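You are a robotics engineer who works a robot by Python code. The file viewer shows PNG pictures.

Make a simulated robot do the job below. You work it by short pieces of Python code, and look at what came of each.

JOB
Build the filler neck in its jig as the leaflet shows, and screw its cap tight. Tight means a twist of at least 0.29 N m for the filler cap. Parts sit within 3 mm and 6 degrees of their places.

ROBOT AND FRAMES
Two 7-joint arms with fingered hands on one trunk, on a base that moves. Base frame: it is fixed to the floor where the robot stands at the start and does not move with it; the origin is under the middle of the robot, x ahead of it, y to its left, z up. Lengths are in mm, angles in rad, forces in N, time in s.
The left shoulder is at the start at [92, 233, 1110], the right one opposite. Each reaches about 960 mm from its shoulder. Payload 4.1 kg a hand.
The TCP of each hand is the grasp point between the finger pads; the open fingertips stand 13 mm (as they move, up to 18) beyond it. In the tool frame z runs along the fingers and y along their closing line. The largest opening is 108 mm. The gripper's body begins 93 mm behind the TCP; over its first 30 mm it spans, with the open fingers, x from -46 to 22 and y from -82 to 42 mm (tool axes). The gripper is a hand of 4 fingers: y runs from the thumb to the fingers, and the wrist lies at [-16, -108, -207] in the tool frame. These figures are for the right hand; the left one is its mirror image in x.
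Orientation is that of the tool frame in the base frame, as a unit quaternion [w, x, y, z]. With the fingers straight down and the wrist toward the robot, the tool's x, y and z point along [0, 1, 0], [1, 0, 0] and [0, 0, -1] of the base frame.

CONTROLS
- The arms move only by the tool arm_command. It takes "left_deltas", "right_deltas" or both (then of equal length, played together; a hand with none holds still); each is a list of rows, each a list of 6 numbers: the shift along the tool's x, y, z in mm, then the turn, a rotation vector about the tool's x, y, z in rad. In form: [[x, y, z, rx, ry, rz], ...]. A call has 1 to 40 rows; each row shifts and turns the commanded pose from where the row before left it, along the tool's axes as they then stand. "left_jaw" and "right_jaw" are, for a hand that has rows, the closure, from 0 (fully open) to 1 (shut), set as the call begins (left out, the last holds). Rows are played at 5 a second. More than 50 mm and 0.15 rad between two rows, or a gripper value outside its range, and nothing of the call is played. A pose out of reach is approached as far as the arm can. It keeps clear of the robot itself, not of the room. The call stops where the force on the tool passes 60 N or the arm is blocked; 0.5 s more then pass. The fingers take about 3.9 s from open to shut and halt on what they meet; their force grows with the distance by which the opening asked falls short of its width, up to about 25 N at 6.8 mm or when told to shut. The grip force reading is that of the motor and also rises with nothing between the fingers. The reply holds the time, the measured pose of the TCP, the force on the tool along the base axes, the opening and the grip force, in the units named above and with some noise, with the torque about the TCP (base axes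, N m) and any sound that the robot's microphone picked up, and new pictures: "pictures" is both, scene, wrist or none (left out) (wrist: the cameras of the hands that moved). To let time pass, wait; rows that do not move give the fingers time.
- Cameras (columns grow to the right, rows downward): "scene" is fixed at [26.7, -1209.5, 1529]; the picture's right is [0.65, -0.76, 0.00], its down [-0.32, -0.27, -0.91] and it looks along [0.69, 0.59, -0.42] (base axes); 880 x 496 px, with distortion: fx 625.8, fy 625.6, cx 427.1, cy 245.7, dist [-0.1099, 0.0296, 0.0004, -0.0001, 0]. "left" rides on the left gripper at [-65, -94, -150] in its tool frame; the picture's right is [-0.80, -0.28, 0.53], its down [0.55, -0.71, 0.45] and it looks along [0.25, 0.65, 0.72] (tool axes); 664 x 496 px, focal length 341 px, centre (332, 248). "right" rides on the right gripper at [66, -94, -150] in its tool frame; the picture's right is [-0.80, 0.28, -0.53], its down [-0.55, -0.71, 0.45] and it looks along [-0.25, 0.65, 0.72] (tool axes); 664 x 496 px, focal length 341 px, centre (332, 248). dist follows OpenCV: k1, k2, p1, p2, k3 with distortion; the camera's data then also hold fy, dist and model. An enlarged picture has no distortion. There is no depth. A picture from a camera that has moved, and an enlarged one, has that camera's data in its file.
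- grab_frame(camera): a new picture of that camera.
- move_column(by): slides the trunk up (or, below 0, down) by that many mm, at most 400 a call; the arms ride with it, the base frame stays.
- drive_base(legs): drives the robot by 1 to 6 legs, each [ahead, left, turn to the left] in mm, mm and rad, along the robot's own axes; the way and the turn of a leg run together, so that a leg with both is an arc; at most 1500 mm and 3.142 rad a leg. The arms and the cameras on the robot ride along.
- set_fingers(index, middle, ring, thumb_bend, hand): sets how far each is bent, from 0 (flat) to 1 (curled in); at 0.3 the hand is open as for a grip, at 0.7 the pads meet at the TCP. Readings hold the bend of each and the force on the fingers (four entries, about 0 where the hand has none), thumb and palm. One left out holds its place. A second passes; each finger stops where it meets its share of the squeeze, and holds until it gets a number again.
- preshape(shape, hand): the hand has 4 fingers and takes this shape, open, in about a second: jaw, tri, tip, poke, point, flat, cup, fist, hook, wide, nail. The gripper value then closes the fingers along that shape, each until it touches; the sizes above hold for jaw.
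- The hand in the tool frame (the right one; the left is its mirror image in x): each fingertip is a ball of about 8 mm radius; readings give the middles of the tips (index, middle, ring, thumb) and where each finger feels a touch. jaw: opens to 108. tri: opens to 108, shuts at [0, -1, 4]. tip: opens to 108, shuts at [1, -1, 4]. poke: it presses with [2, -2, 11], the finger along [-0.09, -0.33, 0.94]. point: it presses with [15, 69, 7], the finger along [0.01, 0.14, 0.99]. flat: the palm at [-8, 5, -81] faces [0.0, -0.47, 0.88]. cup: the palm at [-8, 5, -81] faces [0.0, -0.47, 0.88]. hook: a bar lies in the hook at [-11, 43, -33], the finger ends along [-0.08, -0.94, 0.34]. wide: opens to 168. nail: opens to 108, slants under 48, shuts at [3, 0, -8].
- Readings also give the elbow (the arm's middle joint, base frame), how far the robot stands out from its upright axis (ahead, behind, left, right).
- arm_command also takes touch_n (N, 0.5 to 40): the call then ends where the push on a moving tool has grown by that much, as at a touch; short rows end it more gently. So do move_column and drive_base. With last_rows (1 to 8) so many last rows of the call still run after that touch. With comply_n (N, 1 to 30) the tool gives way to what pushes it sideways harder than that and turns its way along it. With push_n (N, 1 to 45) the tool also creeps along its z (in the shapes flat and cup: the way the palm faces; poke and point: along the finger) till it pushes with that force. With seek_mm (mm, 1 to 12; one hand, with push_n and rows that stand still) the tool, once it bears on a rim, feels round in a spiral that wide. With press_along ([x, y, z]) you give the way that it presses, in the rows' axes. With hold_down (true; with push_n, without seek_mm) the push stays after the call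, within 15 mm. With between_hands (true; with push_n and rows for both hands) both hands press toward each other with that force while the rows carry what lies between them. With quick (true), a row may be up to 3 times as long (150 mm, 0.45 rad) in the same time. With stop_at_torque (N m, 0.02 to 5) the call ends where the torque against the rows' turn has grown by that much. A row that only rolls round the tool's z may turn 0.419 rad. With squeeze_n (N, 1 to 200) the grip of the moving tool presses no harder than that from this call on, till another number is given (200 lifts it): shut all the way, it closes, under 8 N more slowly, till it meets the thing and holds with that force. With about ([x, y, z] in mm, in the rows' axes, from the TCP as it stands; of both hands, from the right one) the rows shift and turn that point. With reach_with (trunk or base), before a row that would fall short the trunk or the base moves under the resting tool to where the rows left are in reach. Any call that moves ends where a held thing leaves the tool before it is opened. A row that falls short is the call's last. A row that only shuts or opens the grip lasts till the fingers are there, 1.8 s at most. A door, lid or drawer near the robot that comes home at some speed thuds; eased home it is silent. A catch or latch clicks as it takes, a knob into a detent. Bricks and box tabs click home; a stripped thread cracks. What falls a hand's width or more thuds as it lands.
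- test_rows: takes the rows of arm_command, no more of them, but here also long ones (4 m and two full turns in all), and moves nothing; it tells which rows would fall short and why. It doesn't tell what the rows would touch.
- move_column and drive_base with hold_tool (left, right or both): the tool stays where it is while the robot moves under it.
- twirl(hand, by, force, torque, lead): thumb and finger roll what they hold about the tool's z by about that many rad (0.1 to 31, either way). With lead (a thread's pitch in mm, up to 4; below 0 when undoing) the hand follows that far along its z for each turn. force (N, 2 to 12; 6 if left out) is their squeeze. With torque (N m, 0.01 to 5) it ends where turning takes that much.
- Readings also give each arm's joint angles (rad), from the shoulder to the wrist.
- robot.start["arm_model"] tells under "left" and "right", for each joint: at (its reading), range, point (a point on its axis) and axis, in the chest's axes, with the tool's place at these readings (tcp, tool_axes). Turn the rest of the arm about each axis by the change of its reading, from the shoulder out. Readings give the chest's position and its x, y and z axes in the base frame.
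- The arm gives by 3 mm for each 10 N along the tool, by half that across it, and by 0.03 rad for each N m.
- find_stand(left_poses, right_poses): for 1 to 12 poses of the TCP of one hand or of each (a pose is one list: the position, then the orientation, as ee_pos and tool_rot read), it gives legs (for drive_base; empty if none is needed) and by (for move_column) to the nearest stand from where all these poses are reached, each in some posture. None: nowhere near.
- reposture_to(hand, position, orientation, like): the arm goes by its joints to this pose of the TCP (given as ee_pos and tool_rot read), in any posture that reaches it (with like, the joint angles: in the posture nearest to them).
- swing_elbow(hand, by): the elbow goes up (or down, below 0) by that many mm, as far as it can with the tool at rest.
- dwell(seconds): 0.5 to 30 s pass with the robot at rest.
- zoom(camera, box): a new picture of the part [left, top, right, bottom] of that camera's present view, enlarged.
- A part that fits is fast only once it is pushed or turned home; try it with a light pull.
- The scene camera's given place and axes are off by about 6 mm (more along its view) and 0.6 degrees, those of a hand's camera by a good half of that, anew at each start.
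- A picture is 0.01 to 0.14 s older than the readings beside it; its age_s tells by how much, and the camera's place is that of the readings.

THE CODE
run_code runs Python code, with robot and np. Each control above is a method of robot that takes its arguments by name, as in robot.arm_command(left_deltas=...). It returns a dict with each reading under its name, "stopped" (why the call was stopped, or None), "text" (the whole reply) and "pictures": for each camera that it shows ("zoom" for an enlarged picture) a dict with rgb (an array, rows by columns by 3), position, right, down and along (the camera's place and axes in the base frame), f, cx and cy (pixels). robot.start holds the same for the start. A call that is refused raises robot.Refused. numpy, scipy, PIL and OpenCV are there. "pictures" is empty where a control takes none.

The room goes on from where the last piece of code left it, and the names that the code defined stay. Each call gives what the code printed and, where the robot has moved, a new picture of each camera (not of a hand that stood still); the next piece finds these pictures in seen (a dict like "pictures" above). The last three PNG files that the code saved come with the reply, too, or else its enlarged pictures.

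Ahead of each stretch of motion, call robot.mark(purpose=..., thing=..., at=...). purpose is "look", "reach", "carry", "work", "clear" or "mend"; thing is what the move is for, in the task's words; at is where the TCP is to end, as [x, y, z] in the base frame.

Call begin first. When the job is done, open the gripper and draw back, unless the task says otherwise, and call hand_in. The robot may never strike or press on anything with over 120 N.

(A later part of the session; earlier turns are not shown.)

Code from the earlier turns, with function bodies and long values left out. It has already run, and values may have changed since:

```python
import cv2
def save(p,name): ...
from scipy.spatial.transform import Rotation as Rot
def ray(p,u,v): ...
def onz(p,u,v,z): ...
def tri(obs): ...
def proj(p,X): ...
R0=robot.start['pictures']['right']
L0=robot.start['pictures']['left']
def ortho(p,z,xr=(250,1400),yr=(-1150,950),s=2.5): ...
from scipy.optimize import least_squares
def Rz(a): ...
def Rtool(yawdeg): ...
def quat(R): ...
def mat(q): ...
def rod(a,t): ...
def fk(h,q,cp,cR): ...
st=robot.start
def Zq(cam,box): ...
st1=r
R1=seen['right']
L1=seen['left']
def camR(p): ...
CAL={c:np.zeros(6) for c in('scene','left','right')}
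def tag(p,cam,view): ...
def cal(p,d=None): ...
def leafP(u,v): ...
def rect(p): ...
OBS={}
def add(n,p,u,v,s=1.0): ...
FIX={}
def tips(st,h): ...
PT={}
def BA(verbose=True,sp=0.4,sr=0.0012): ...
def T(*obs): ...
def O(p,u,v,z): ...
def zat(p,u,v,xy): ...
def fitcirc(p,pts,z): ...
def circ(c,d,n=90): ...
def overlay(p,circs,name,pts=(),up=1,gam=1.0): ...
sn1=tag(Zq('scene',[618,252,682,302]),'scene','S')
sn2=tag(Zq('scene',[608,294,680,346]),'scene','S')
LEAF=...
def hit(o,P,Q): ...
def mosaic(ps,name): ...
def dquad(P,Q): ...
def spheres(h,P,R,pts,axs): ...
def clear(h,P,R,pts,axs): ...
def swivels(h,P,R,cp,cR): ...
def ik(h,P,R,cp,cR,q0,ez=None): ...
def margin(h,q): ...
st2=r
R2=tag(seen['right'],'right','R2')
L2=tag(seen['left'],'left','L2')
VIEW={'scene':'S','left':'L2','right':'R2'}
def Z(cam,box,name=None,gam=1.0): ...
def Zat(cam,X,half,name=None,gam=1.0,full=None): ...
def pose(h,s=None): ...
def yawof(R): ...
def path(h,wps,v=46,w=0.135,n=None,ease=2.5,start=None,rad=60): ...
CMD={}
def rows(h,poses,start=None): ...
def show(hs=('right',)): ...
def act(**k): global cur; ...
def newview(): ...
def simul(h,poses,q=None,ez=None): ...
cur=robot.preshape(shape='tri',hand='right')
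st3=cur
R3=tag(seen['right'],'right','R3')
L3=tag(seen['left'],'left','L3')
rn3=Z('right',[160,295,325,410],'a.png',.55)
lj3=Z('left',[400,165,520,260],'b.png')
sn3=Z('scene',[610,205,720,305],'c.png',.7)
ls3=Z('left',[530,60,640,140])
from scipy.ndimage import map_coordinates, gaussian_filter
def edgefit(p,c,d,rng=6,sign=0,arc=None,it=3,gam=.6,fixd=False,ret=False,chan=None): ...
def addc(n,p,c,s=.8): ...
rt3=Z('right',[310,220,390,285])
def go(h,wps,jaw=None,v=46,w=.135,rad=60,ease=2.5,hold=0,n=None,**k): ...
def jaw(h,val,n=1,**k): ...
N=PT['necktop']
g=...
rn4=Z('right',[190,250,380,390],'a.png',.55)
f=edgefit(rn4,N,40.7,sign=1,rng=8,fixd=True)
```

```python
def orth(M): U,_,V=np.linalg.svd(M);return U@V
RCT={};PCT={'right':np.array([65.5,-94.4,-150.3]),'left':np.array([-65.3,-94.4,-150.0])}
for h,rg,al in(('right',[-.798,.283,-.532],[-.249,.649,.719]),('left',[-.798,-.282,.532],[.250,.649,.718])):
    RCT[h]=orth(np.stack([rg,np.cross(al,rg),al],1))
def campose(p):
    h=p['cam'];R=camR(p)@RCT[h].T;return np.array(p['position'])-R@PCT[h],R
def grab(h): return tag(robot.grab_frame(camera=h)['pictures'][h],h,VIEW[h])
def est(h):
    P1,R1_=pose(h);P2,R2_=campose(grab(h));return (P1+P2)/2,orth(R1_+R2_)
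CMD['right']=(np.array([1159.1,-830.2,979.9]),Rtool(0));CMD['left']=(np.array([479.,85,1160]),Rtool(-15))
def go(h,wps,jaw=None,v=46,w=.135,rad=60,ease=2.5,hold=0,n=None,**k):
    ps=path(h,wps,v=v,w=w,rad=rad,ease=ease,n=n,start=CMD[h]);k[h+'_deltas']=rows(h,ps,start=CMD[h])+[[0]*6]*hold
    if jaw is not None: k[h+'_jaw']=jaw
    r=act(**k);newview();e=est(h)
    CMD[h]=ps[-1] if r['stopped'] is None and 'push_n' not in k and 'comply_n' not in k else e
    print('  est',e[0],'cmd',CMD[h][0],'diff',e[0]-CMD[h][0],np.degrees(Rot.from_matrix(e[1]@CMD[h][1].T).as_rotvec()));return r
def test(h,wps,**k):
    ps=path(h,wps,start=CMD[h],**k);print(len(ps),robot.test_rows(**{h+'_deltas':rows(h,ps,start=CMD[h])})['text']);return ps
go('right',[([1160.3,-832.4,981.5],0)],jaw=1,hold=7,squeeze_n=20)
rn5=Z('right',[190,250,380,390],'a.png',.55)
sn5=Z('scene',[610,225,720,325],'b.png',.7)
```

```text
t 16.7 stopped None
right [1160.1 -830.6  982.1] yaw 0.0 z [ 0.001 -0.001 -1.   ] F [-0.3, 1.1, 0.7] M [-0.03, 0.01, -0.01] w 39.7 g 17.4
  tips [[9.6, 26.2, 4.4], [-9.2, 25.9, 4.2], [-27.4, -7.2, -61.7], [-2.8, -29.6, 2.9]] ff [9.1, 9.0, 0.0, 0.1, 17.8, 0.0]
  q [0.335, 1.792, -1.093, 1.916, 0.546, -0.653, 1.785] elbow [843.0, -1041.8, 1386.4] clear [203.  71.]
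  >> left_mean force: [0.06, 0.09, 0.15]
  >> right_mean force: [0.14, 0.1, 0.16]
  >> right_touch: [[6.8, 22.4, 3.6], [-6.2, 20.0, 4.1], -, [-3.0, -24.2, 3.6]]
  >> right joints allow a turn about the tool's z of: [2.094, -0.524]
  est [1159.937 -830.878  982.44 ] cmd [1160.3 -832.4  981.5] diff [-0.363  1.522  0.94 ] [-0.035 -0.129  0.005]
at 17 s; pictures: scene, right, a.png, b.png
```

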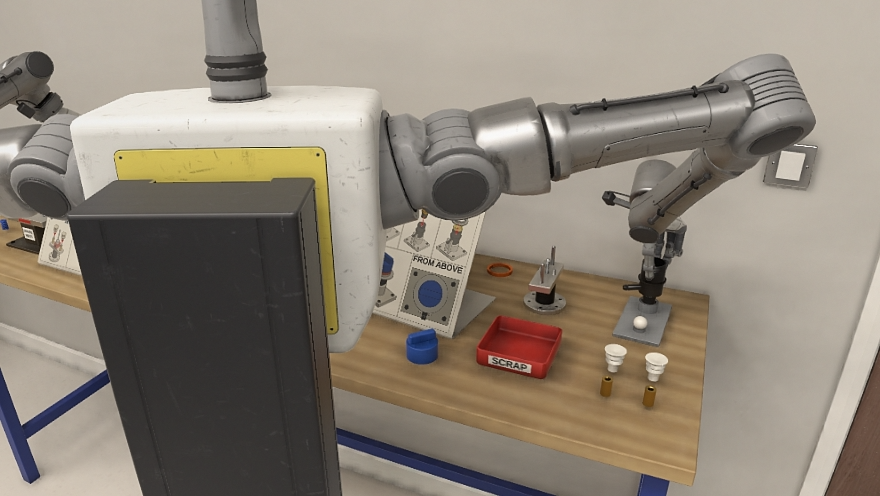

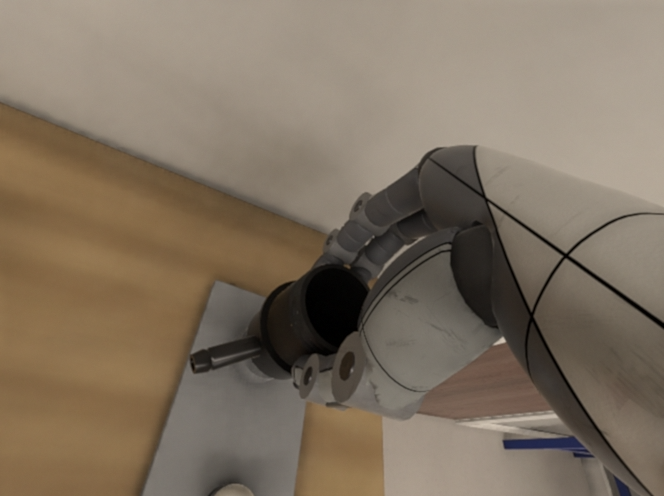

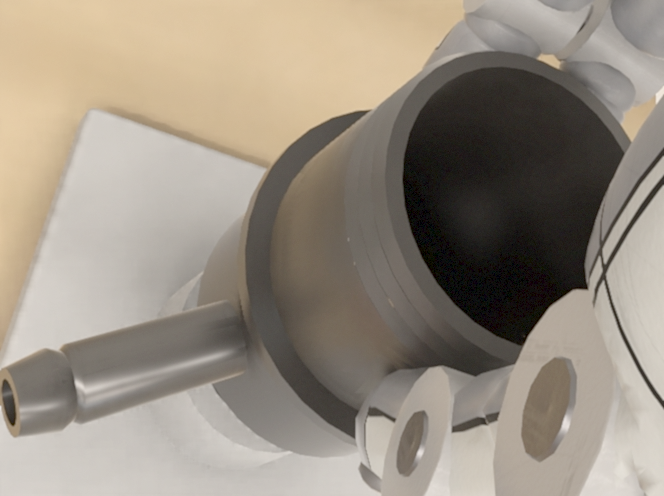

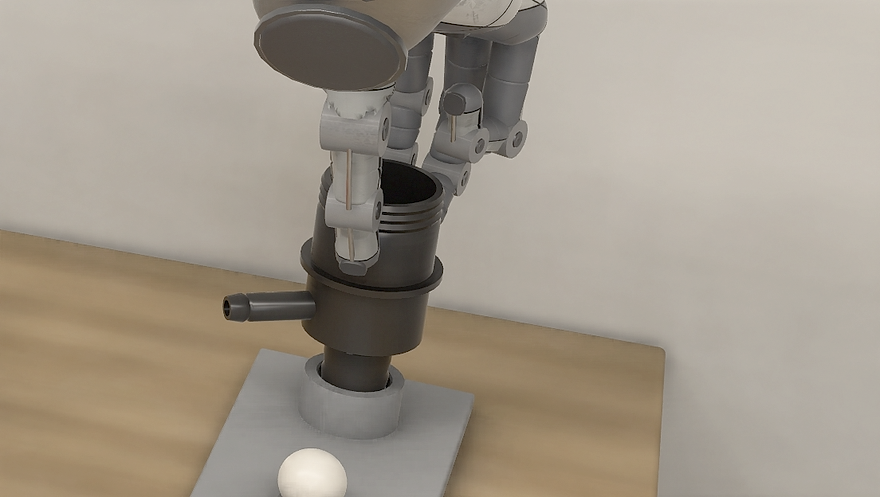

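```python
st5=cur;J=PT['socket'].copy()
wp=[([1160.3,-832.4,1100],0),([1060,-660,1295],20),([790,-270,1295],55),([J[0]+.8,J[1]+.3,1150],63.8),([J[0]+.8,J[1]+.3,1045],63.8)]
ps=test('right',wp);simul('right',ps[::2]+ps[-1:])
print([round(float(min(dquad(np.array([p-[0,0,100],p-[0,0,50]]),Q).min() for Q in LEAF))) for p,_ in ps]);print(np.array([p for p,_ in ps[:5]]))
```

```text
29 every row is in reach
right fingertips at the last pose, as now bent (base frame): [[647.0, -52.0, 1039.0], [664.0, -60.0, 1039.0], [666.0, -97.0, 1105.0], [633.0, -107.0, 1040.0]]
right [1160. -832.  997.] e0 m0.60 [205.  67.] elb [  844. -1040.  1394.] [ 0.36  1.81 -1.09  1.92  0.6  -0.65  1.74]
right [1159. -829. 1072.] e0 m0.50 [214.  67.] elb [  824. -1042.  1445.] [ 0.42  1.94 -1.03  2.01  0.81 -0.68  1.6 ]
right [1135. -789. 1149.] e0 m0.38 [215.  76.] elb [  803. -1042.  1481.] [ 0.5   2.04 -0.91  2.13  1.02 -0.78  1.44]
right [1102. -733. 1213.] e0 m0.29 [215.  89.] elb [  799. -1041.  1488.] [ 0.6   2.05 -0.76  2.23  1.2  -0.94  1.31]
right [1068. -675. 1274.] e0 m0.24 [210. 103.] elb [  822. -1034.  1465.] [ 0.75  1.94 -0.6   2.27  1.35 -1.19  1.2 ]
right [1020. -602. 1295.] e0 m0.17 [183. 126.] elb [ 879. -993. 1419.] [ 0.94  1.71 -0.56  2.34  1.35 -1.45  1.24]
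right [ 968. -527. 1295.] e0 m0.12 [164. 154.] elb [ 928. -920. 1390.] [ 1.13  1.47 -0.64  2.39  1.32 -1.62  1.32]
right [ 916. -452. 1295.] e0 m0.12 [157. 181.] elb [ 954. -838. 1393.] [ 1.32  1.27 -0.8   2.39  1.29 -1.67  1.41]
right [ 864. -377. 1295.] e0 m0.18 [159. 210.] elb [ 959. -755. 1408.] [ 1.48  1.08 -0.96  2.33  1.26 -1.66  1.46]
right [ 812. -302. 1294.] e0 m0.29 [169. 217.] elb [ 946. -676. 1426.] [ 1.6   0.89 -1.08  2.22  1.24 -1.59  1.47]
right [ 761. -232. 1266.] e0 m0.41 [164. 229.] elb [ 913. -613. 1466.] [ 1.78  0.74 -1.34  2.1   1.21 -1.39  1.54]
right [ 714. -170. 1219.] e0 m0.55 [159. 244.] elb [ 877. -547. 1461.] [ 1.82  0.55 -1.48  1.96  1.14 -1.28  1.6 ]
right [ 668. -109. 1171.] e0 m0.74 [128. 271.] elb [ 830. -486. 1442.] [ 1.84  0.34 -1.57  1.77  1.1  -1.17  1.61]
right [ 646.  -80. 1091.] e0 m0.60 [ 80. 285.] elb [ 806. -453. 1385.] [ 1.74  0.2  -1.65  1.63  0.98 -1.1   1.64]
right [ 646.  -80. 1045.] e0 m0.56 [ 79. 286.] elb [ 803. -449. 1354.] [ 1.67  0.16 -1.7   1.59  0.9  -1.07  1.67]
right [ 646.  -80. 1045.] e0 m0.56 [ 79. 286.] elb [ 803. -449. 1354.] [ 1.67  0.16 -1.7   1.59  0.9  -1.07  1.67]
[376, 367, 351, 324, 288, 252, 220, 187, 155, 120, 83, 56, 49, 51, 60, 72, 88, 105, 121, 134, 141, 145, 149, 158, 172, 146, 138, 138, 139]
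[[1160.3   -832.4    996.696]
 [1160.3   -832.4   1027.089]
 [1158.547 -829.387 1072.427]
 [1149.914 -814.549 1114.421]
 [1135.089 -789.065 1149.015]]
at 17 s; pictures: scene
```

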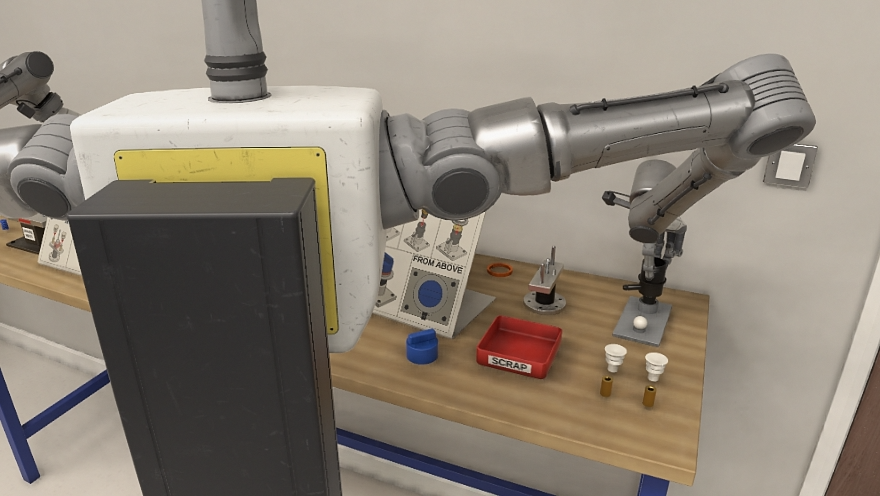

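```python
robot.mark(purpose='carry',thing='filler neck',at=[645,-80,990])
go('right',[([1160.3,-832.4,1027],0)],v=14,ease=1.5)
rn6=Z('right',[190,250,380,390],'a.png',.55)
sn6=Z('scene',[610,215,720,315],'b.png',.7);st6=cur
```

```text
t 18.2 stopped None
right [1159.8 -832.8 1028.7] yaw 0.0 z [ 0.001 -0.001 -1.   ] F [-0.1, 0.0, -0.3] M [0.01, -0.02, -0.02] w 37.3 g 17.0
  tips [[10.4, 26.2, 4.8], [-10.4, 25.6, 3.6], [-26.6, -4.5, -70.1], [-2.8, -29.6, 2.9]] ff [8.6, 7.7, 0.0, 0.0, 16.9, 0.1]
  q [0.37, 1.885, -1.068, 1.977, 0.665, -0.66, 1.714] elbow [833.3, -1043.5, 1420.3] clear [206.  71.]
  >> right_touch: [[6.5, 22.1, 4.0], [-7.0, 20.4, 3.5], -, [-2.7, -25.2, 3.3]]
  >> right joints allow a turn about the tool's z of: [2.094, -0.524]
  est [1159.445 -832.77  1028.91 ] cmd [1160.3 -832.4 1027. ] diff [-0.855 -0.37   1.91 ] [-0.147 -0.214  0.036]
at 18 s; pictures: scene, right, a.png, b.png
```

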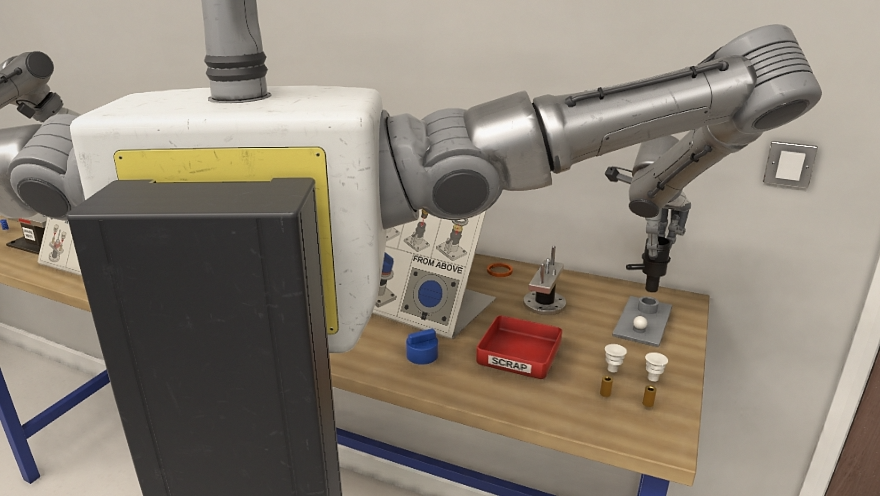

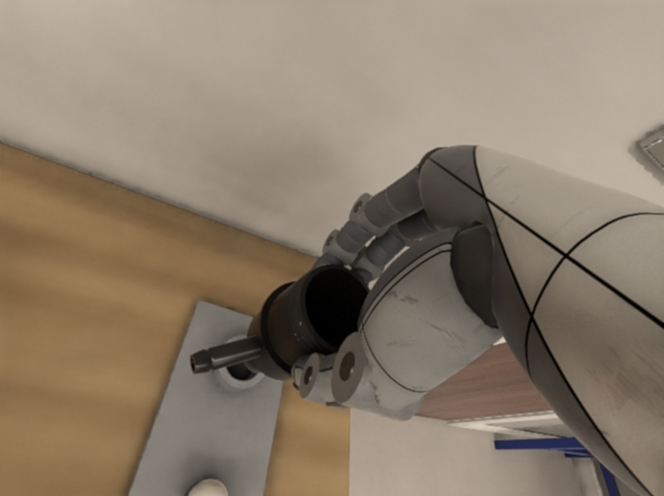

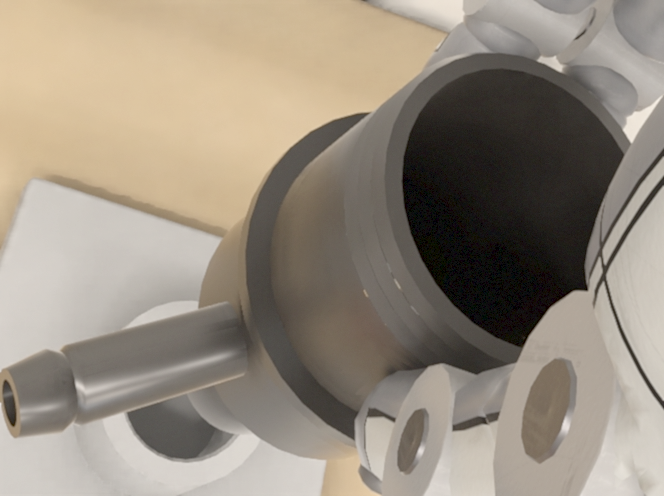

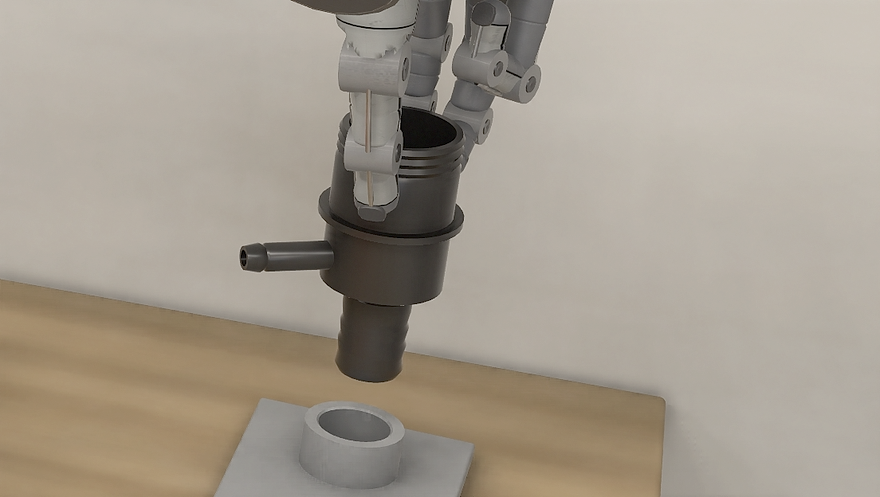

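```python
sp=T((rn6,9,401),(sn6,244,258));print('spout',sp)
ztop=sp[0][2]+56.3
ft=edgefit(rn6,[1158.5,-832.5,ztop],40.7,sign=1,rng=10,fixd=True);print('top',ft)
fc=edgefit(rn6,[ft[0][0],ft[0][1],ztop-34],56.3,rng=8,arc=[(40,100)],fixd=True);print('collar',fc)
print('stem',fitcirc(sn6,[(337,364),(349,376),(372,382),(390,380),(401,371)],ztop-110))
P6,R6=campose(rn6);print(P6,R6.T@(ft[0]-P6),R6.T@(sp[0]-P6),np.degrees(np.arctan2(*(sp[0]-ft[0])[1::-1])))
OFFN=R6.T@(ft[0]-P6)
jaz=np.degrees(np.arctan2(*(PT['bNR']+PT['bNL']-PT['bFR']-PT['bFL'])[1::-1]))%360
YN=jaz-np.degrees(np.arctan2(*(sp[0]-ft[0])[1::-1]));print(jaz,YN)
tg=J-Rtool(YN)@OFFN
wp=[([1160.3,-832.4,1085],0),([1060,-660,1295],20),([790,-270,1295],55),([tg[0],tg[1],1150],YN),([tg[0],tg[1],1038],YN)]
if abs(YN-63.8)<5: go('right',wp)
```

```text
spout (array([1117.609, -790.669,  988.084]), [0.4, 0.4])
top (array([1156.804, -832.27 , 1044.384]), 40.7, '75/120')
collar (array([1155.928, -832.478, 1010.384]), 56.3, '30/30')
stem (array([1161.02 , -833.263,  934.384]), np.float64(25.32), array([-0.14,  0.14,  0.24, -0.49,  0.24]))
[1159.09  -832.741 1029.12 ] [  0.417  -2.193 -15.279] [ 42.276 -41.677  40.627] 133.2946607222761
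196.66811932950344 63.37345860722735
t 25.0 stopped None
right [ 643.9  -77.5 1036.8] yaw 63.4 z [-0.005 -0.003 -1.   ] F [0.8, 0.8, -1.5] M [0.01, 0.02, 0.0] w 36.0 g 20.5
  tips [[10.4, 26.2, 4.8], [-10.4, 25.6, 3.6], [-26.6, -4.5, -70.1], [-2.8, -29.6, 2.9]] ff [9.8, 9.2, 0.0, 0.1, 19.0, 0.1]
  q [1.408, 0.117, -1.431, 1.569, 0.716, -1.321, 1.456] elbow [809.7, -464.5, 1257.8] clear [ 76. 287.]
  >> right_touch: [[7.3, 21.4, 4.4], [-7.1, 20.8, 4.1], -, [-3.1, -24.9, 3.0]]
  >> right joints allow a turn about the tool's z of: [1.047, -1.92]
  est [ 643.598  -77.28  1036.804] cmd [ 646.094  -78.172 1038.   ] diff [-2.496  0.892 -1.196] [-0.217  0.235  0.043]
at 25 s; pictures: scene, right
```

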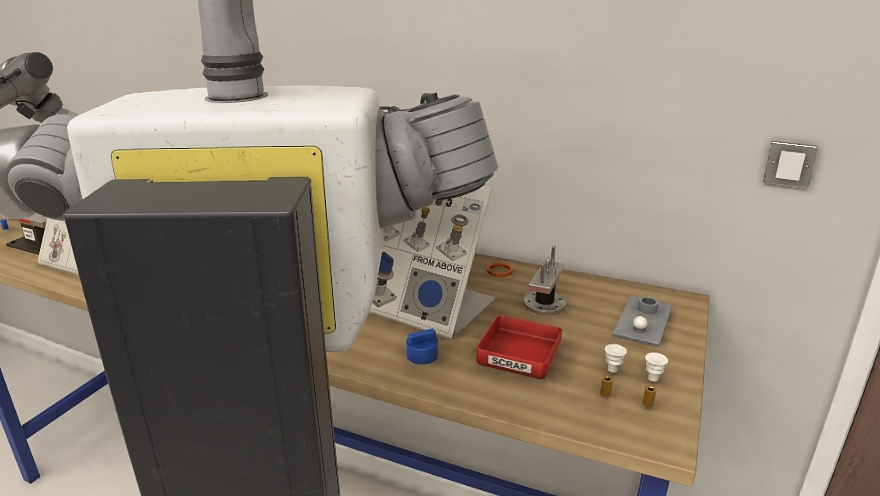

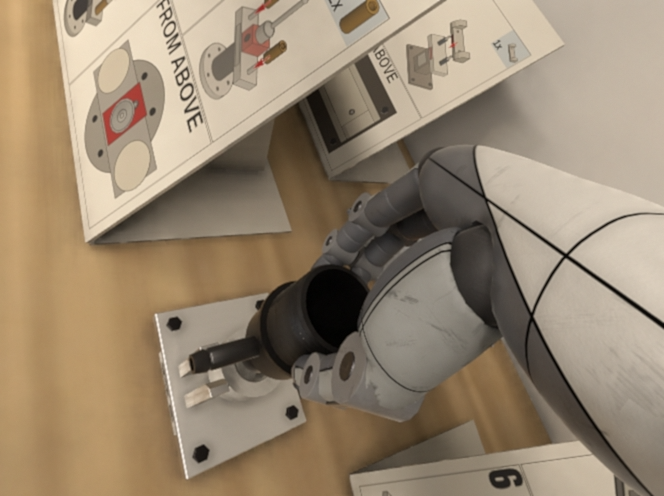

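```python
st7=cur
rj7=Z('right',[150,280,370,470],'a.png',.6)
lj7=Z('left',[385,115,535,255],'b.png',.7)
lj7b=Z('left',[400,140,510,225],'c.png',.6)
```

```text
at 25 s; pictures: a.png, b.png, c.png
```

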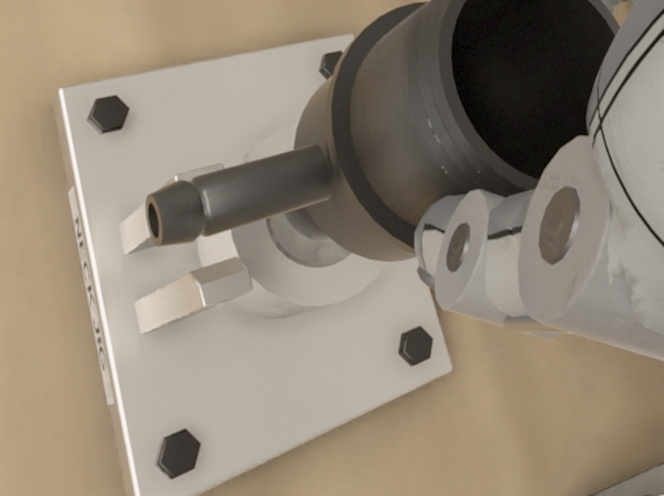

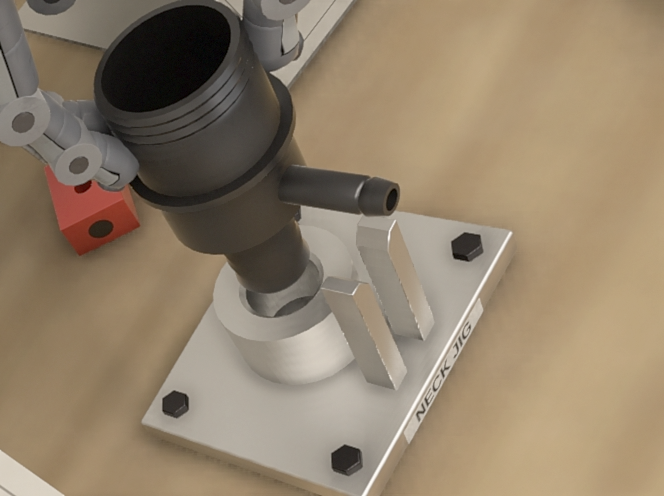

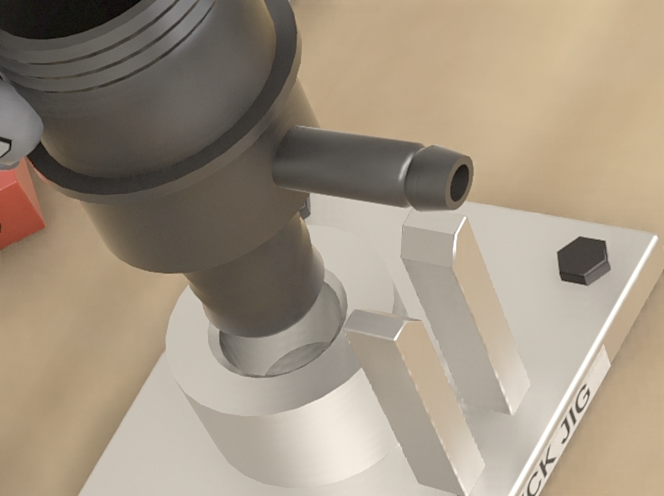

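```python
VC={}
def cal(p,d=None):
    d=CAL[p['cam']]+VC.get(p['view'],0) if d is None else d
    R=camR(p);q=dict(p);q['position']=np.array(p['position'])+R@d[:3];R2=R@Rot.from_rotvec(d[3:]).as_matrix()
    q['right'],q['down'],q['along']=R2.T;return q
def reg(view,sp=.6,sr=.0015):
    ob=[(PT[n],)+o for n in OBS if n in PT for o in OBS[n] if o[0]['view']==view]
    def res(x): return np.concatenate([(proj(cal(p,CAL[p['cam']]+x),X)[0]-[u,v])/s for X,p,u,v,s in ob]+[x/np.array([sp]*3+[sr]*3)])
    so=least_squares(res,np.zeros(6),x_scale=[1,1,1,.002,.002,.002]);VC[view]=so.x;return view,np.round(so.x[:3],2),np.round(np.degrees(so.x[3:]),2),round(float(np.abs(so.fun[:-6]).max()),1)
for n,l in dict(bNL=[(rj7,110,113),(lj7,345,458)],bNR=[(rj7,180,452),(lj7,466,244)],bFR=[(rj7,417,344)],bFL=[(lj7,174,402)],spout7=[(rj7,154,220),(lj7b,460,182)]).items():
    for p,u,v in l: add(n,p,u,v,1.2)
zz=1052
f=fitcirc(lj7,[(103,85),(195,5),(232,30),(135,112)],zz);f=edgefit(lj7,f[0],f[1],sign=1,rng=4);print(f);addc('top7',lj7,f[0])
f=edgefit(rj7,f[0],40.7,sign=1,rng=14,fixd=True,arc=[(140,280)]);print(f);addc('top7',rj7,f[0],1.5)
BA(False,sp=.6,sr=.0015)
for v in sorted({o[0]['view'] for n in OBS for o in OBS[n]}-{'S'}): print(reg(v))
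J=PT['socket'].copy();print('J',J,'bolt mid',sum(PT[b] for b in('bNL','bNR','bFL','bFR'))/4,'top',PT['top7'],'spout',PT['spout7'],np.degrees(np.arctan2(*(PT['spout7']-PT['top7'])[1::-1]))%360)
zz=PT['top7'][2]
print('stem',fitcirc(lj7b,[(210,316),(230,332),(255,336),(285,327),(310,303),(322,275)],zz-110))
print('body',fitcirc(lj7b,[(112,250),(135,267),(170,273),(220,264),(265,238),(296,208)],zz-68.1))
print('body R',fitcirc(rj7,[(311,97),(296,135),(312,217),(345,247),(390,261),(413,258)],zz-68.1))
pa=O(lj3,352,161,957.5);pb=O(lj3,398,71,957.5);print('posts',pa,pb,np.degrees(np.arctan2(*((pa+pb)/2-J)[1::-1]))%360)
print('post feet',O(lj3,443,290,892),O(lj3,468,243,892),O(lj3,427,316,892),O(lj3,485,214,892))
overlay(lj7b,[(J,31.3),([*PT['top7'][:2],zz-110],25.3),([*PT['top7'][:2],zz-68.1],47.5)],'a.png',gam=.6)
```

```text
(array([ 641.243,  -78.414, 1052.   ]), 40.38, '120/120')
(array([ 642.465,  -78.869, 1052.   ]), 40.7, '62/70')
scene [  1.206  -1.675 -18.957] [ 0.447 -0.399  0.196] sd [1.879 2.226 0.902] [0.109 0.079 0.049]
left [4.624 2.249 0.662] [-0.095  0.249  0.327] sd [1.205 1.388 1.132] [0.129 0.138 0.102]
right [1.207 0.521 5.859] [-0.373 -0.019 -0.376] sd [0.768 0.957 0.833] [0.093 0.09  0.094]
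rms 0.3650266142112891
('L0', array([0.05, 0.23, 0.47]), array([-0.03, -0.02,  0.03]), 1.4)
('L1', array([-0.09, -0.05, -0.21]), array([-0.03, -0.  ,  0.  ]), 0.7)
('L2', array([ 0.41, -0.01,  0.  ]), array([ 0.01,  0.08, -0.05]), 0.7)
('L3', array([-0.17, -0.04, -0.39]), array([ 0.04, -0.02,  0.04]), 1.0)
('L7', array([-0.08, -0.06,  0.1 ]), array([ 0.  , -0.02, -0.  ]), 0.4)
('R0', array([ 0.17, -0.06, -0.08]), array([-0.01,  0.05, -0.04]), 0.8)
('R1', array([-0.24,  0.11,  0.37]), array([-0.02, -0.02,  0.02]), 0.6)
('R2', array([ 0.08, -0.01, -0.05]), array([ 0.02, -0.01, -0.01]), 0.9)
('R3', array([0.1 , 0.  , 0.02]), array([ 0.  , -0.01, -0.01]), 0.3)
('R7', array([-0.09, -0.04, -0.15]), array([-0.01, -0.01,  0.01]), 0.4)
J [645.119 -79.659 925.474] bolt mid [640.807 -80.979 895.808] top [ 642.306  -78.311 1051.624] spout [585.544 -95.395 996.237] 196.75018576153713
stem (array([642.331, -78.646, 941.624]), np.float64(25.41), array([ 0.03, -0.15,  0.12,  0.19, -0.35,  0.16]))
body (array([641.055, -77.233, 983.524]), np.float64(45.66), array([-0.11,  0.14,  0.01,  0.03, -0.21,  0.13]))
body R (array([641.68 , -78.001, 983.524]), np.float64(48.38), array([ 0.04, -0.1 ,  0.18, -0.16,  0.01,  0.03]))
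posts [602.43  -79.563 957.5  ] [ 610.731 -102.913  957.5  ] 196.72363316428127
post feet [600.101 -85.877 892.   ] [604.473 -99.411 892.   ] [598.128 -78.152 892.   ] [ 606.872 -108.021  892.   ]
at 25 s; pictures: a.png
```

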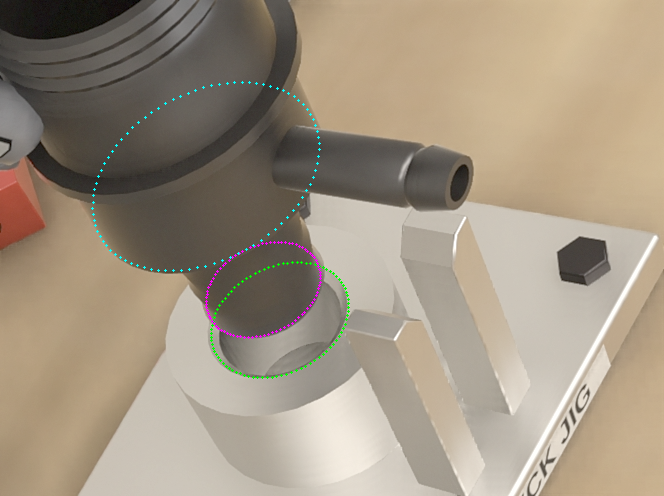

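```python
def rel(h,d,dyaw=0,**k):
    P,R=CMD[h];return go(h,[(P+np.array(d,float),Rz(np.radians(dyaw))@R)],**k)
def bolts(p,names=('bNL','bNR','bFL','bFR')):
    q=cal(p);g=p['rgb'].astype(float).mean(2);found=[]
    for n in names:
        c=proj(q,PT[n]-[0,0,1.6])[0];r=np.linalg.norm(proj(q,circ(PT[n]-[0,0,1.6],12))-c,axis=1).max()
        if not(r*1.2<c[0]<g.shape[1]-r*1.2 and r*1.2<c[1]<g.shape[0]-r*1.2): continue
        Y,X=np.mgrid[:g.shape[0],:g.shape[1]];m=np.hypot(X-c[0],Y-c[1])<1.8*r
        th=.6*np.percentile(g[m],5)+.4*np.percentile(g[m],70);k,lab,stt,cen=cv2.connectedComponentsWithStats(((g<th)&m).astype('u1'))
        if k<2: continue
        i=1+np.argmax(stt[1:,4]);ex=cv2.contourArea(cv2.convexHull(np.vstack([proj(q,circ(PT[n],9.6)),proj(q,circ(PT[n]-[0,0,3.2],9.6))]).astype('f4')))
        if .8<stt[i,4]/ex<1.3 and np.hypot(X-c[0],Y-c[1])[lab==i].max()<1.7*r:
            u=cen[i]-c+proj(q,PT[n])[0];add(n,p,u[0],u[1],1.0);found.append((n,np.round(cen[i]-c,1).tolist(),round(stt[i,4]/ex,2)))
        else: found.append((n,'rej',round(stt[i,4]/ex,2)))
    return found
rel('right',[1.9,-.9,-10],v=6,ease=.5,hold=2)
lj8=Z('left',[390,135,530,255]);rj8=Z('right',[150,280,370,480])
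print(bolts(lj8),reg(lj8['view']));print(bolts(rj8),reg(rj8['view']))
zz=PT['top7'][2]+campose(rj8)[0][2]-campose(rj7)[0][2]
f=edgefit(lj8,[J[0],J[1],zz-110],25.4,sign=1,rng=10,fixd=True,arc=[(85,225)]);print('stem',f,f[0]-J)
f2=edgefit(rj8,[J[0],J[1],zz],40.7,sign=1,rng=12,fixd=True,arc=[(140,280)]);print('top',f2,f2[0]-J)
overlay(lj8,[(J,31.3),f[:2]],'a.png',gam=.6)
```

```text
t 26.3 stopped None
right [ 646.2  -79.  1027.4] yaw 63.4 z [-0.005 -0.003 -1.   ] F [-0.7, -0.6, -1.0] M [-0.01, 0.01, 0.0] w 35.9 g 19.7
  tips [[10.4, 26.2, 4.8], [-10.4, 25.6, 3.6], [-26.6, -4.5, -70.1], [-2.8, -29.6, 2.9]] ff [9.9, 9.2, 0.1, 0.1, 19.1, 0.0]
  q [1.391, 0.119, -1.442, 1.566, 0.7, -1.311, 1.457] elbow [810.4, -463.2, 1249.5] clear [ 80. 287.]
  >> left_mean force: [-0.07, -0.2, -0.01]
  >> right_mean force: [0.28, -0.2, -0.38]
  >> right_touch: [[7.2, 22.6, 4.6], [-7.2, 21.1, 4.0], -, [-3.1, -24.7, 2.5]]
  >> right joints allow a turn about the tool's z of: [1.047, -1.92]
  est [ 645.825  -78.957 1027.034] cmd [ 647.994  -79.072 1028.   ] diff [-2.169  0.115 -0.966] [-0.185  0.264  0.092]
[('bNL', [0.9, 0.5], np.float64(1.2)), ('bNR', [1.5, -0.2], np.float64(1.22)), ('bFL', [0.6, 0.4], np.float64(1.24)), ('bFR', 'rej', np.float64(0.93))] ('L8', array([-0.06, -0.05,  0.15]), array([ 0.  , -0.02, -0.  ]), 0.4)
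[('bNL', [-0.1, -0.2], np.float64(1.14)), ('bNR', [0.1, 0.6], np.float64(1.15)), ('bFL', 'rej', np.float64(2.56)), ('bFR', [-0.3, 0.3], np.float64(1.18))] ('R8', array([-0.03, -0.02,  0.08]), array([ 0.01,  0.  , -0.  ]), 0.4)
stem (array([644.403, -80.474, 931.484]), 25.4, '62/70') [-0.716 -0.816  6.01 ]
top (array([ 644.567,  -80.143, 1041.484]), 40.7, '60/70') [ -0.552  -0.484 116.01 ]
at 26 s; pictures: scene, right, a.png
```

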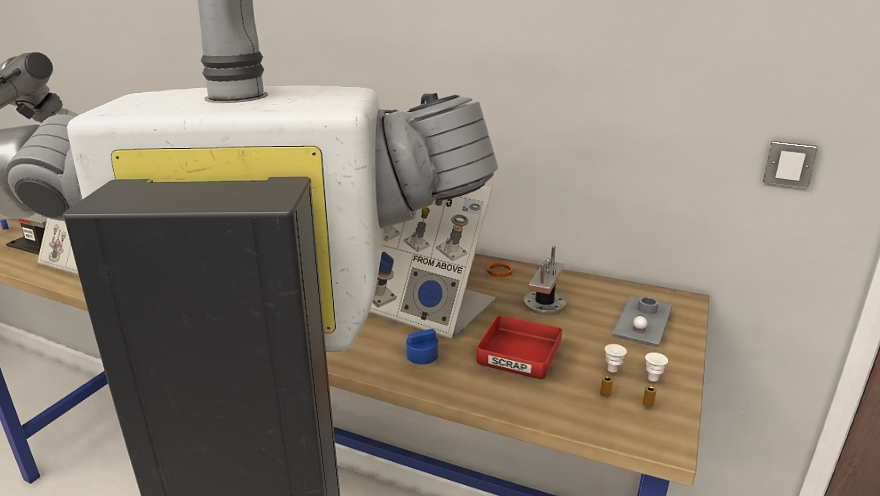

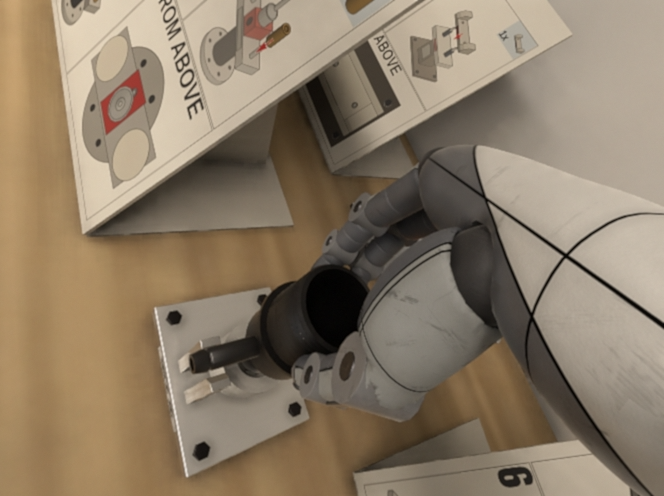

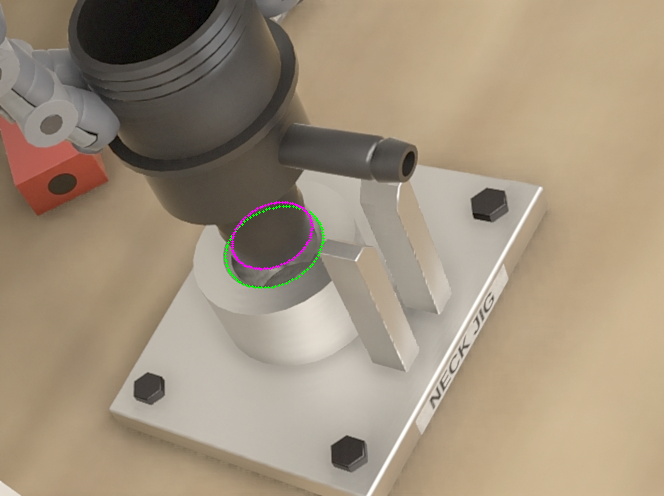

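```python
P,R=CMD['right']
go('right',[(P+[.6,.6,-4],R),(P+[.6,.6,-44],R)],v=3.5,rad=2,ease=.5,touch_n=5)
lj9=Z('left',[390,135,530,255],'a.png',.6);rj9=Z('right',[130,250,380,480],'b.png',.6)
```

```text
t 29.6 stopped stopped in row 13 (right hand): the force on the tool changed by as much as was asked; the commanded pose now lies on the row's line, as far along as the tool got
right [647.3 -79.2 986.1] yaw 63.4 z [-0.003 -0.003 -1.   ] F [0.2, -0.2, 0.3] M [-0.02, 0.02, -0.02] w 36.2 g 19.9
  tips [[10.4, 26.2, 4.8], [-10.4, 25.6, 3.6], [-26.6, -4.5, -70.1], [-2.8, -29.6, 2.9]] ff [10.0, 9.8, 0.0, 0.0, 19.7, 0.1]
  q [1.342, 0.098, -1.494, 1.513, 0.648, -1.255, 1.471] elbow [803.8, -470.7, 1229.9] clear [ 84. 293.]
  >> right_touch: [[7.7, 20.6, 5.5], [-5.8, 21.3, 4.4], -, [-2.6, -24.8, 3.4]]
  >> right joints allow a turn about the tool's z of: [0.873, -1.92]
  >> stopped in row 13 (right hand): the force on the tool changed by as much as was asked; the commanded pose now lies on the row's line, as far along as the tool got
  est [647.631 -79.004 986.289] cmd [647.631 -79.004 986.289] diff [0. 0. 0.] [0. 0. 0.]
at 30 s; pictures: scene, right, a.png, b.png
```

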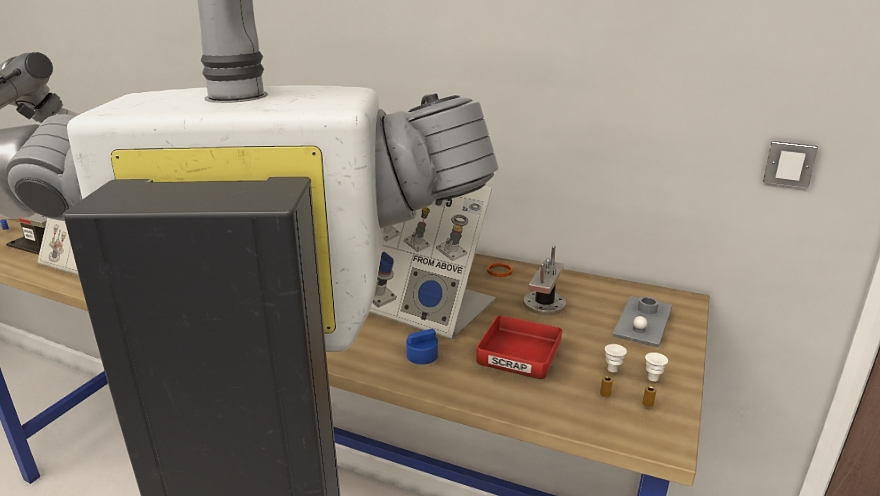

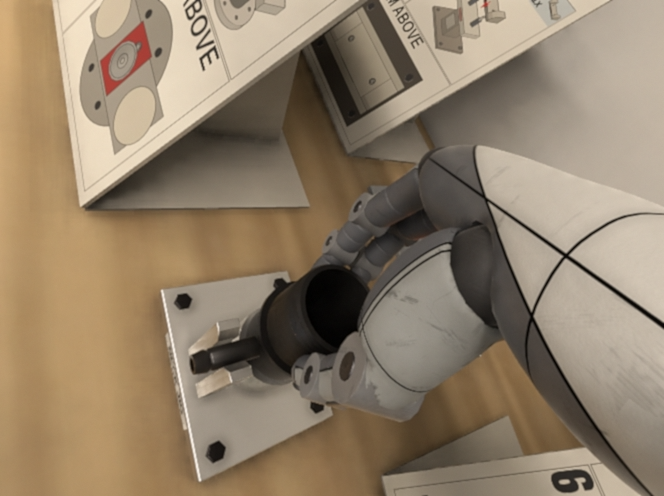

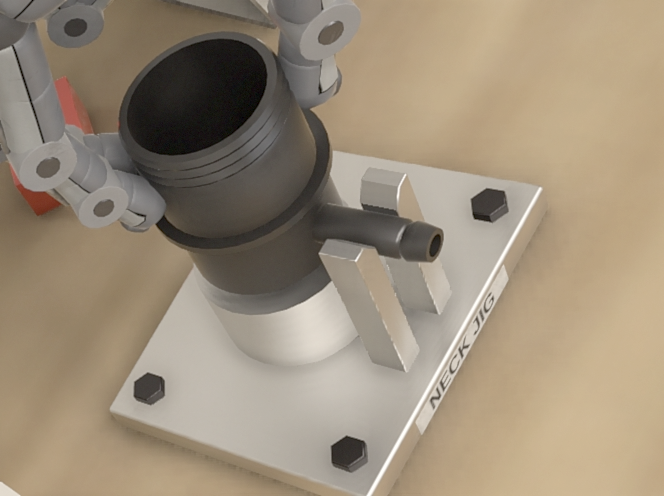

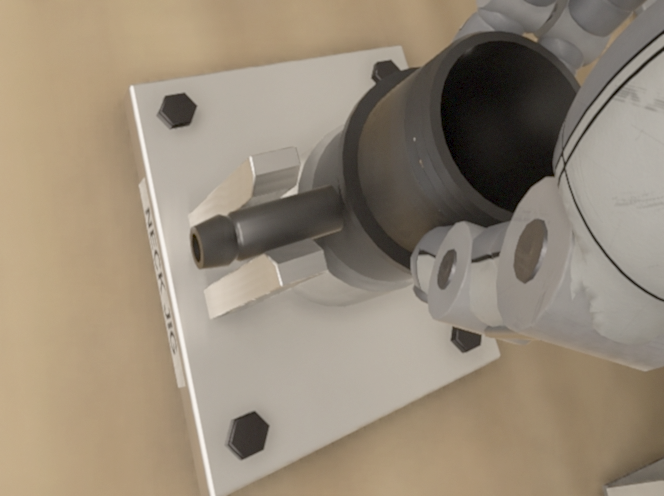

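```python
robot.mark(purpose='clear',thing='filler neck',at=[647,-79,1060])
jaw('right',0.38,n=1)
CMD['right']=(np.array([648.6,-78.5,986.5]),CMD['right'][1]);CMD['right']=(np.array([647.5,-78.8,986.3]),est('right')[1])
zp=887.5
bb=fitcirc(sn2,[(332,330),(350,351),(380,364),(405,367),(435,361),(451,346)],zp);B=zat(sn2,401,271,bb[0]);print(B)
wp=[([647.5,-79,1130],63),([790,-270,1240],52),([1000,-600,1235],22),([B[0],B[1],1080],5),([B[0],B[1],950],5)]
ps=test('right',wp);simul('right',ps[::3]+ps[-1:])
print([round(float(min(dquad(np.array([p+R@[0,y,15] for y in(-55,0,55)]),Q).min() for Q in LEAF))) for p,R in ps])
```

```text
t 31.1 stopped None
right [647.3 -79.2 985.9] yaw 63.4 z [-0.005 -0.003 -1.   ] F [-0.1, 1.0, 0.2] M [-0.03, 0.0, -0.01] w 68.1 g 0.1
  tips [[9.9, 40.6, 5.4], [-9.6, 40.4, 5.2], [-27.4, -7.7, -60.7], [-3.0, -42.6, 2.7]] ff [0.1, 0.1, 0.0, 0.1, 0.0, 0.0]
  q [1.342, 0.098, -1.494, 1.513, 0.648, -1.255, 1.471] elbow [803.8, -470.7, 1229.9] clear [ 84. 293.]
  >> left_mean force: [-0.04, 0.13, 0.16]
  >> right_mean force: [0.0, 0.14, 0.36]
  >> right joints allow a turn about the tool's z of: [0.873, -1.92]
[1072.614 -851.612  903.386]
29 every row is in reach
right fingertips at the last pose, as now bent (base frame): [[1111.0, -839.0, 948.0], [1113.0, -859.0, 948.0], [1065.0, -880.0, 1013.0], [1030.0, -860.0, 950.0]]
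right [ 648.  -79. 1001.] e0 m0.51 [ 83. 290.] elb [ 804. -465. 1236.] [ 1.36  0.11 -1.48  1.53  0.67 -1.26  1.46]
right [ 655.  -88. 1118.] e0 m0.55 [ 93. 273.] elb [ 822. -465. 1288.] [ 1.46  0.18 -1.28  1.66  0.8  -1.45  1.4 ]
right [ 721. -178. 1187.] e0 m0.42 [122. 226.] elb [ 893. -537. 1336.] [ 1.5   0.47 -1.2   1.99  0.93 -1.58  1.49]
right [ 795. -279. 1235.] e0 m0.28 [123. 209.] elb [ 943. -638. 1365.] [ 1.47  0.77 -1.09  2.23  1.06 -1.66  1.52]
right [ 867. -391. 1238.] e0 m0.10 [103. 210.] elb [ 962. -763. 1364.] [ 1.33  1.07 -0.97  2.42  1.12 -1.69  1.55]
right [ 939. -504. 1236.] e0 m0.02 [101. 175.] elb [ 940. -892. 1348.] [ 1.03  1.36 -0.69  2.49  1.15 -1.68  1.46]
right [1003. -618. 1221.] e0 m0.06 [118. 147.] elb [  870. -1009.  1375.] [ 0.49  1.66 -0.29  2.45  1.15 -1.45  1.37]
right [1037. -729. 1155.] e0 m0.10 [170. 149.] elb [  776. -1018.  1537.] [ 0.26  2.2  -0.73  2.41  0.84 -0.69  1.69]
right [1068. -835. 1080.] e0 m0.28 [210. 153.] elb [  776. -1035.  1515.] [ 0.34  2.17 -1.18  2.23  0.43 -0.5   1.94]
right [1073. -852.  965.] e0 m0.47 [208. 154.] elb [  821. -1045.  1427.] [ 0.24  1.91 -1.25  2.05  0.08 -0.53  2.19]
right [1073. -852.  950.] e0 m0.49 [208. 154.] elb [  825. -1046.  1414.] [ 0.23  1.88 -1.26  2.02  0.06 -0.54  2.2 ]
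[112, 105, 99, 109, 139, 164, 143, 131, 122, 112, 101, 90, 81, 77, 77, 78, 75, 76, 91, 115, 147, 183, 219, 255, 288, 306, 313, 317, 319]
at 31 s; pictures: scene, right
```

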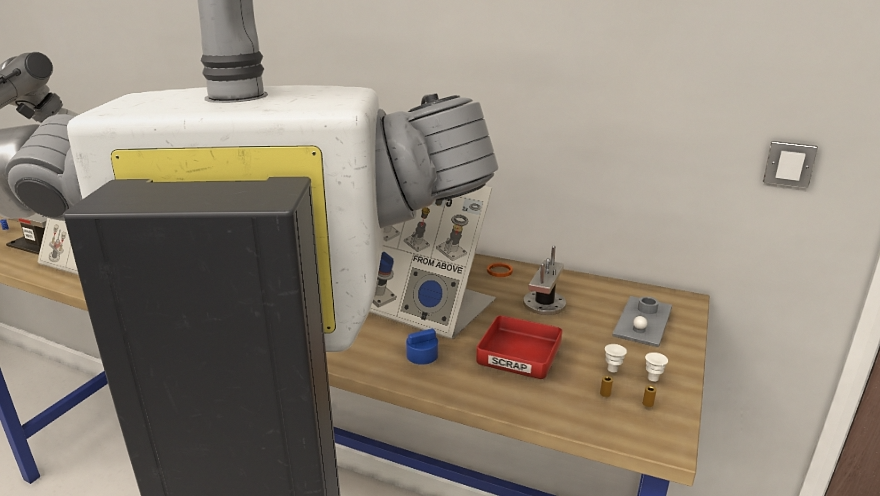

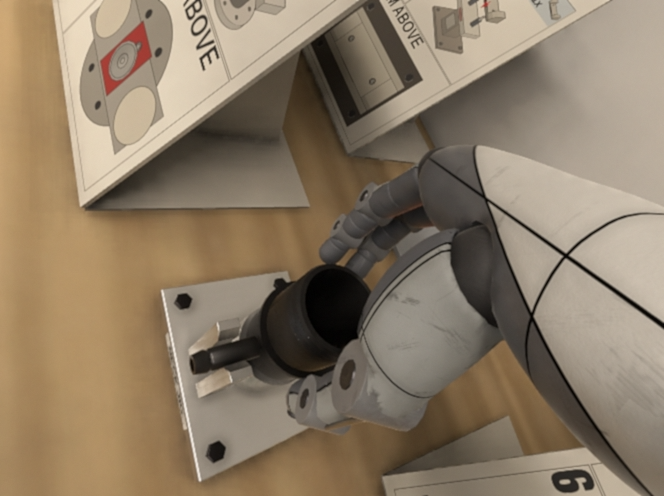

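```python
robot.mark(purpose='reach',thing='ball',at=[1073,-852,907])
wp=[([647.5,-79,1130],63),([800,-260,1245],52),([1045,-620,1240],20),([B[0],B[1],1080],5),([B[0],B[1],948],5)]
go('right',wp)
rb=Zat('right',B,45,'a.png');sb=Z('scene',[600,270,690,345],'b.png',.8)
lj10=Z('left',[390,135,530,255],'c.png',.6)
```

```text
t 38.1 stopped None
right [1072.  -853.2  951.1] yaw 4.9 z [ 0.  0. -1.] F [-0.5, 0.0, -0.1] M [0.01, -0.04, -0.01] w 68.4 g 0.0
  tips [[9.9, 40.6, 5.4], [-9.6, 40.4, 5.2], [-27.4, -7.7, -60.7], [-3.0, -42.6, 2.7]] ff [0.1, 0.1, 0.1, 0.0, 0.0, 0.0]
  q [0.611, 1.897, -1.662, 2.051, 0.007, -0.557, 2.241] elbow [828.9, -1045.8, 1418.8] clear [209. 159.]
  >> right joints allow a turn about the tool's z of: [1.745, -0.175]
  est [1072.292 -852.83   951.723] cmd [1072.614 -851.612  948.   ] diff [-0.322 -1.218  3.723] [-0.013 -0.063 -0.076]
at 38 s; pictures: scene, right, a.png, b.png, c.png
```

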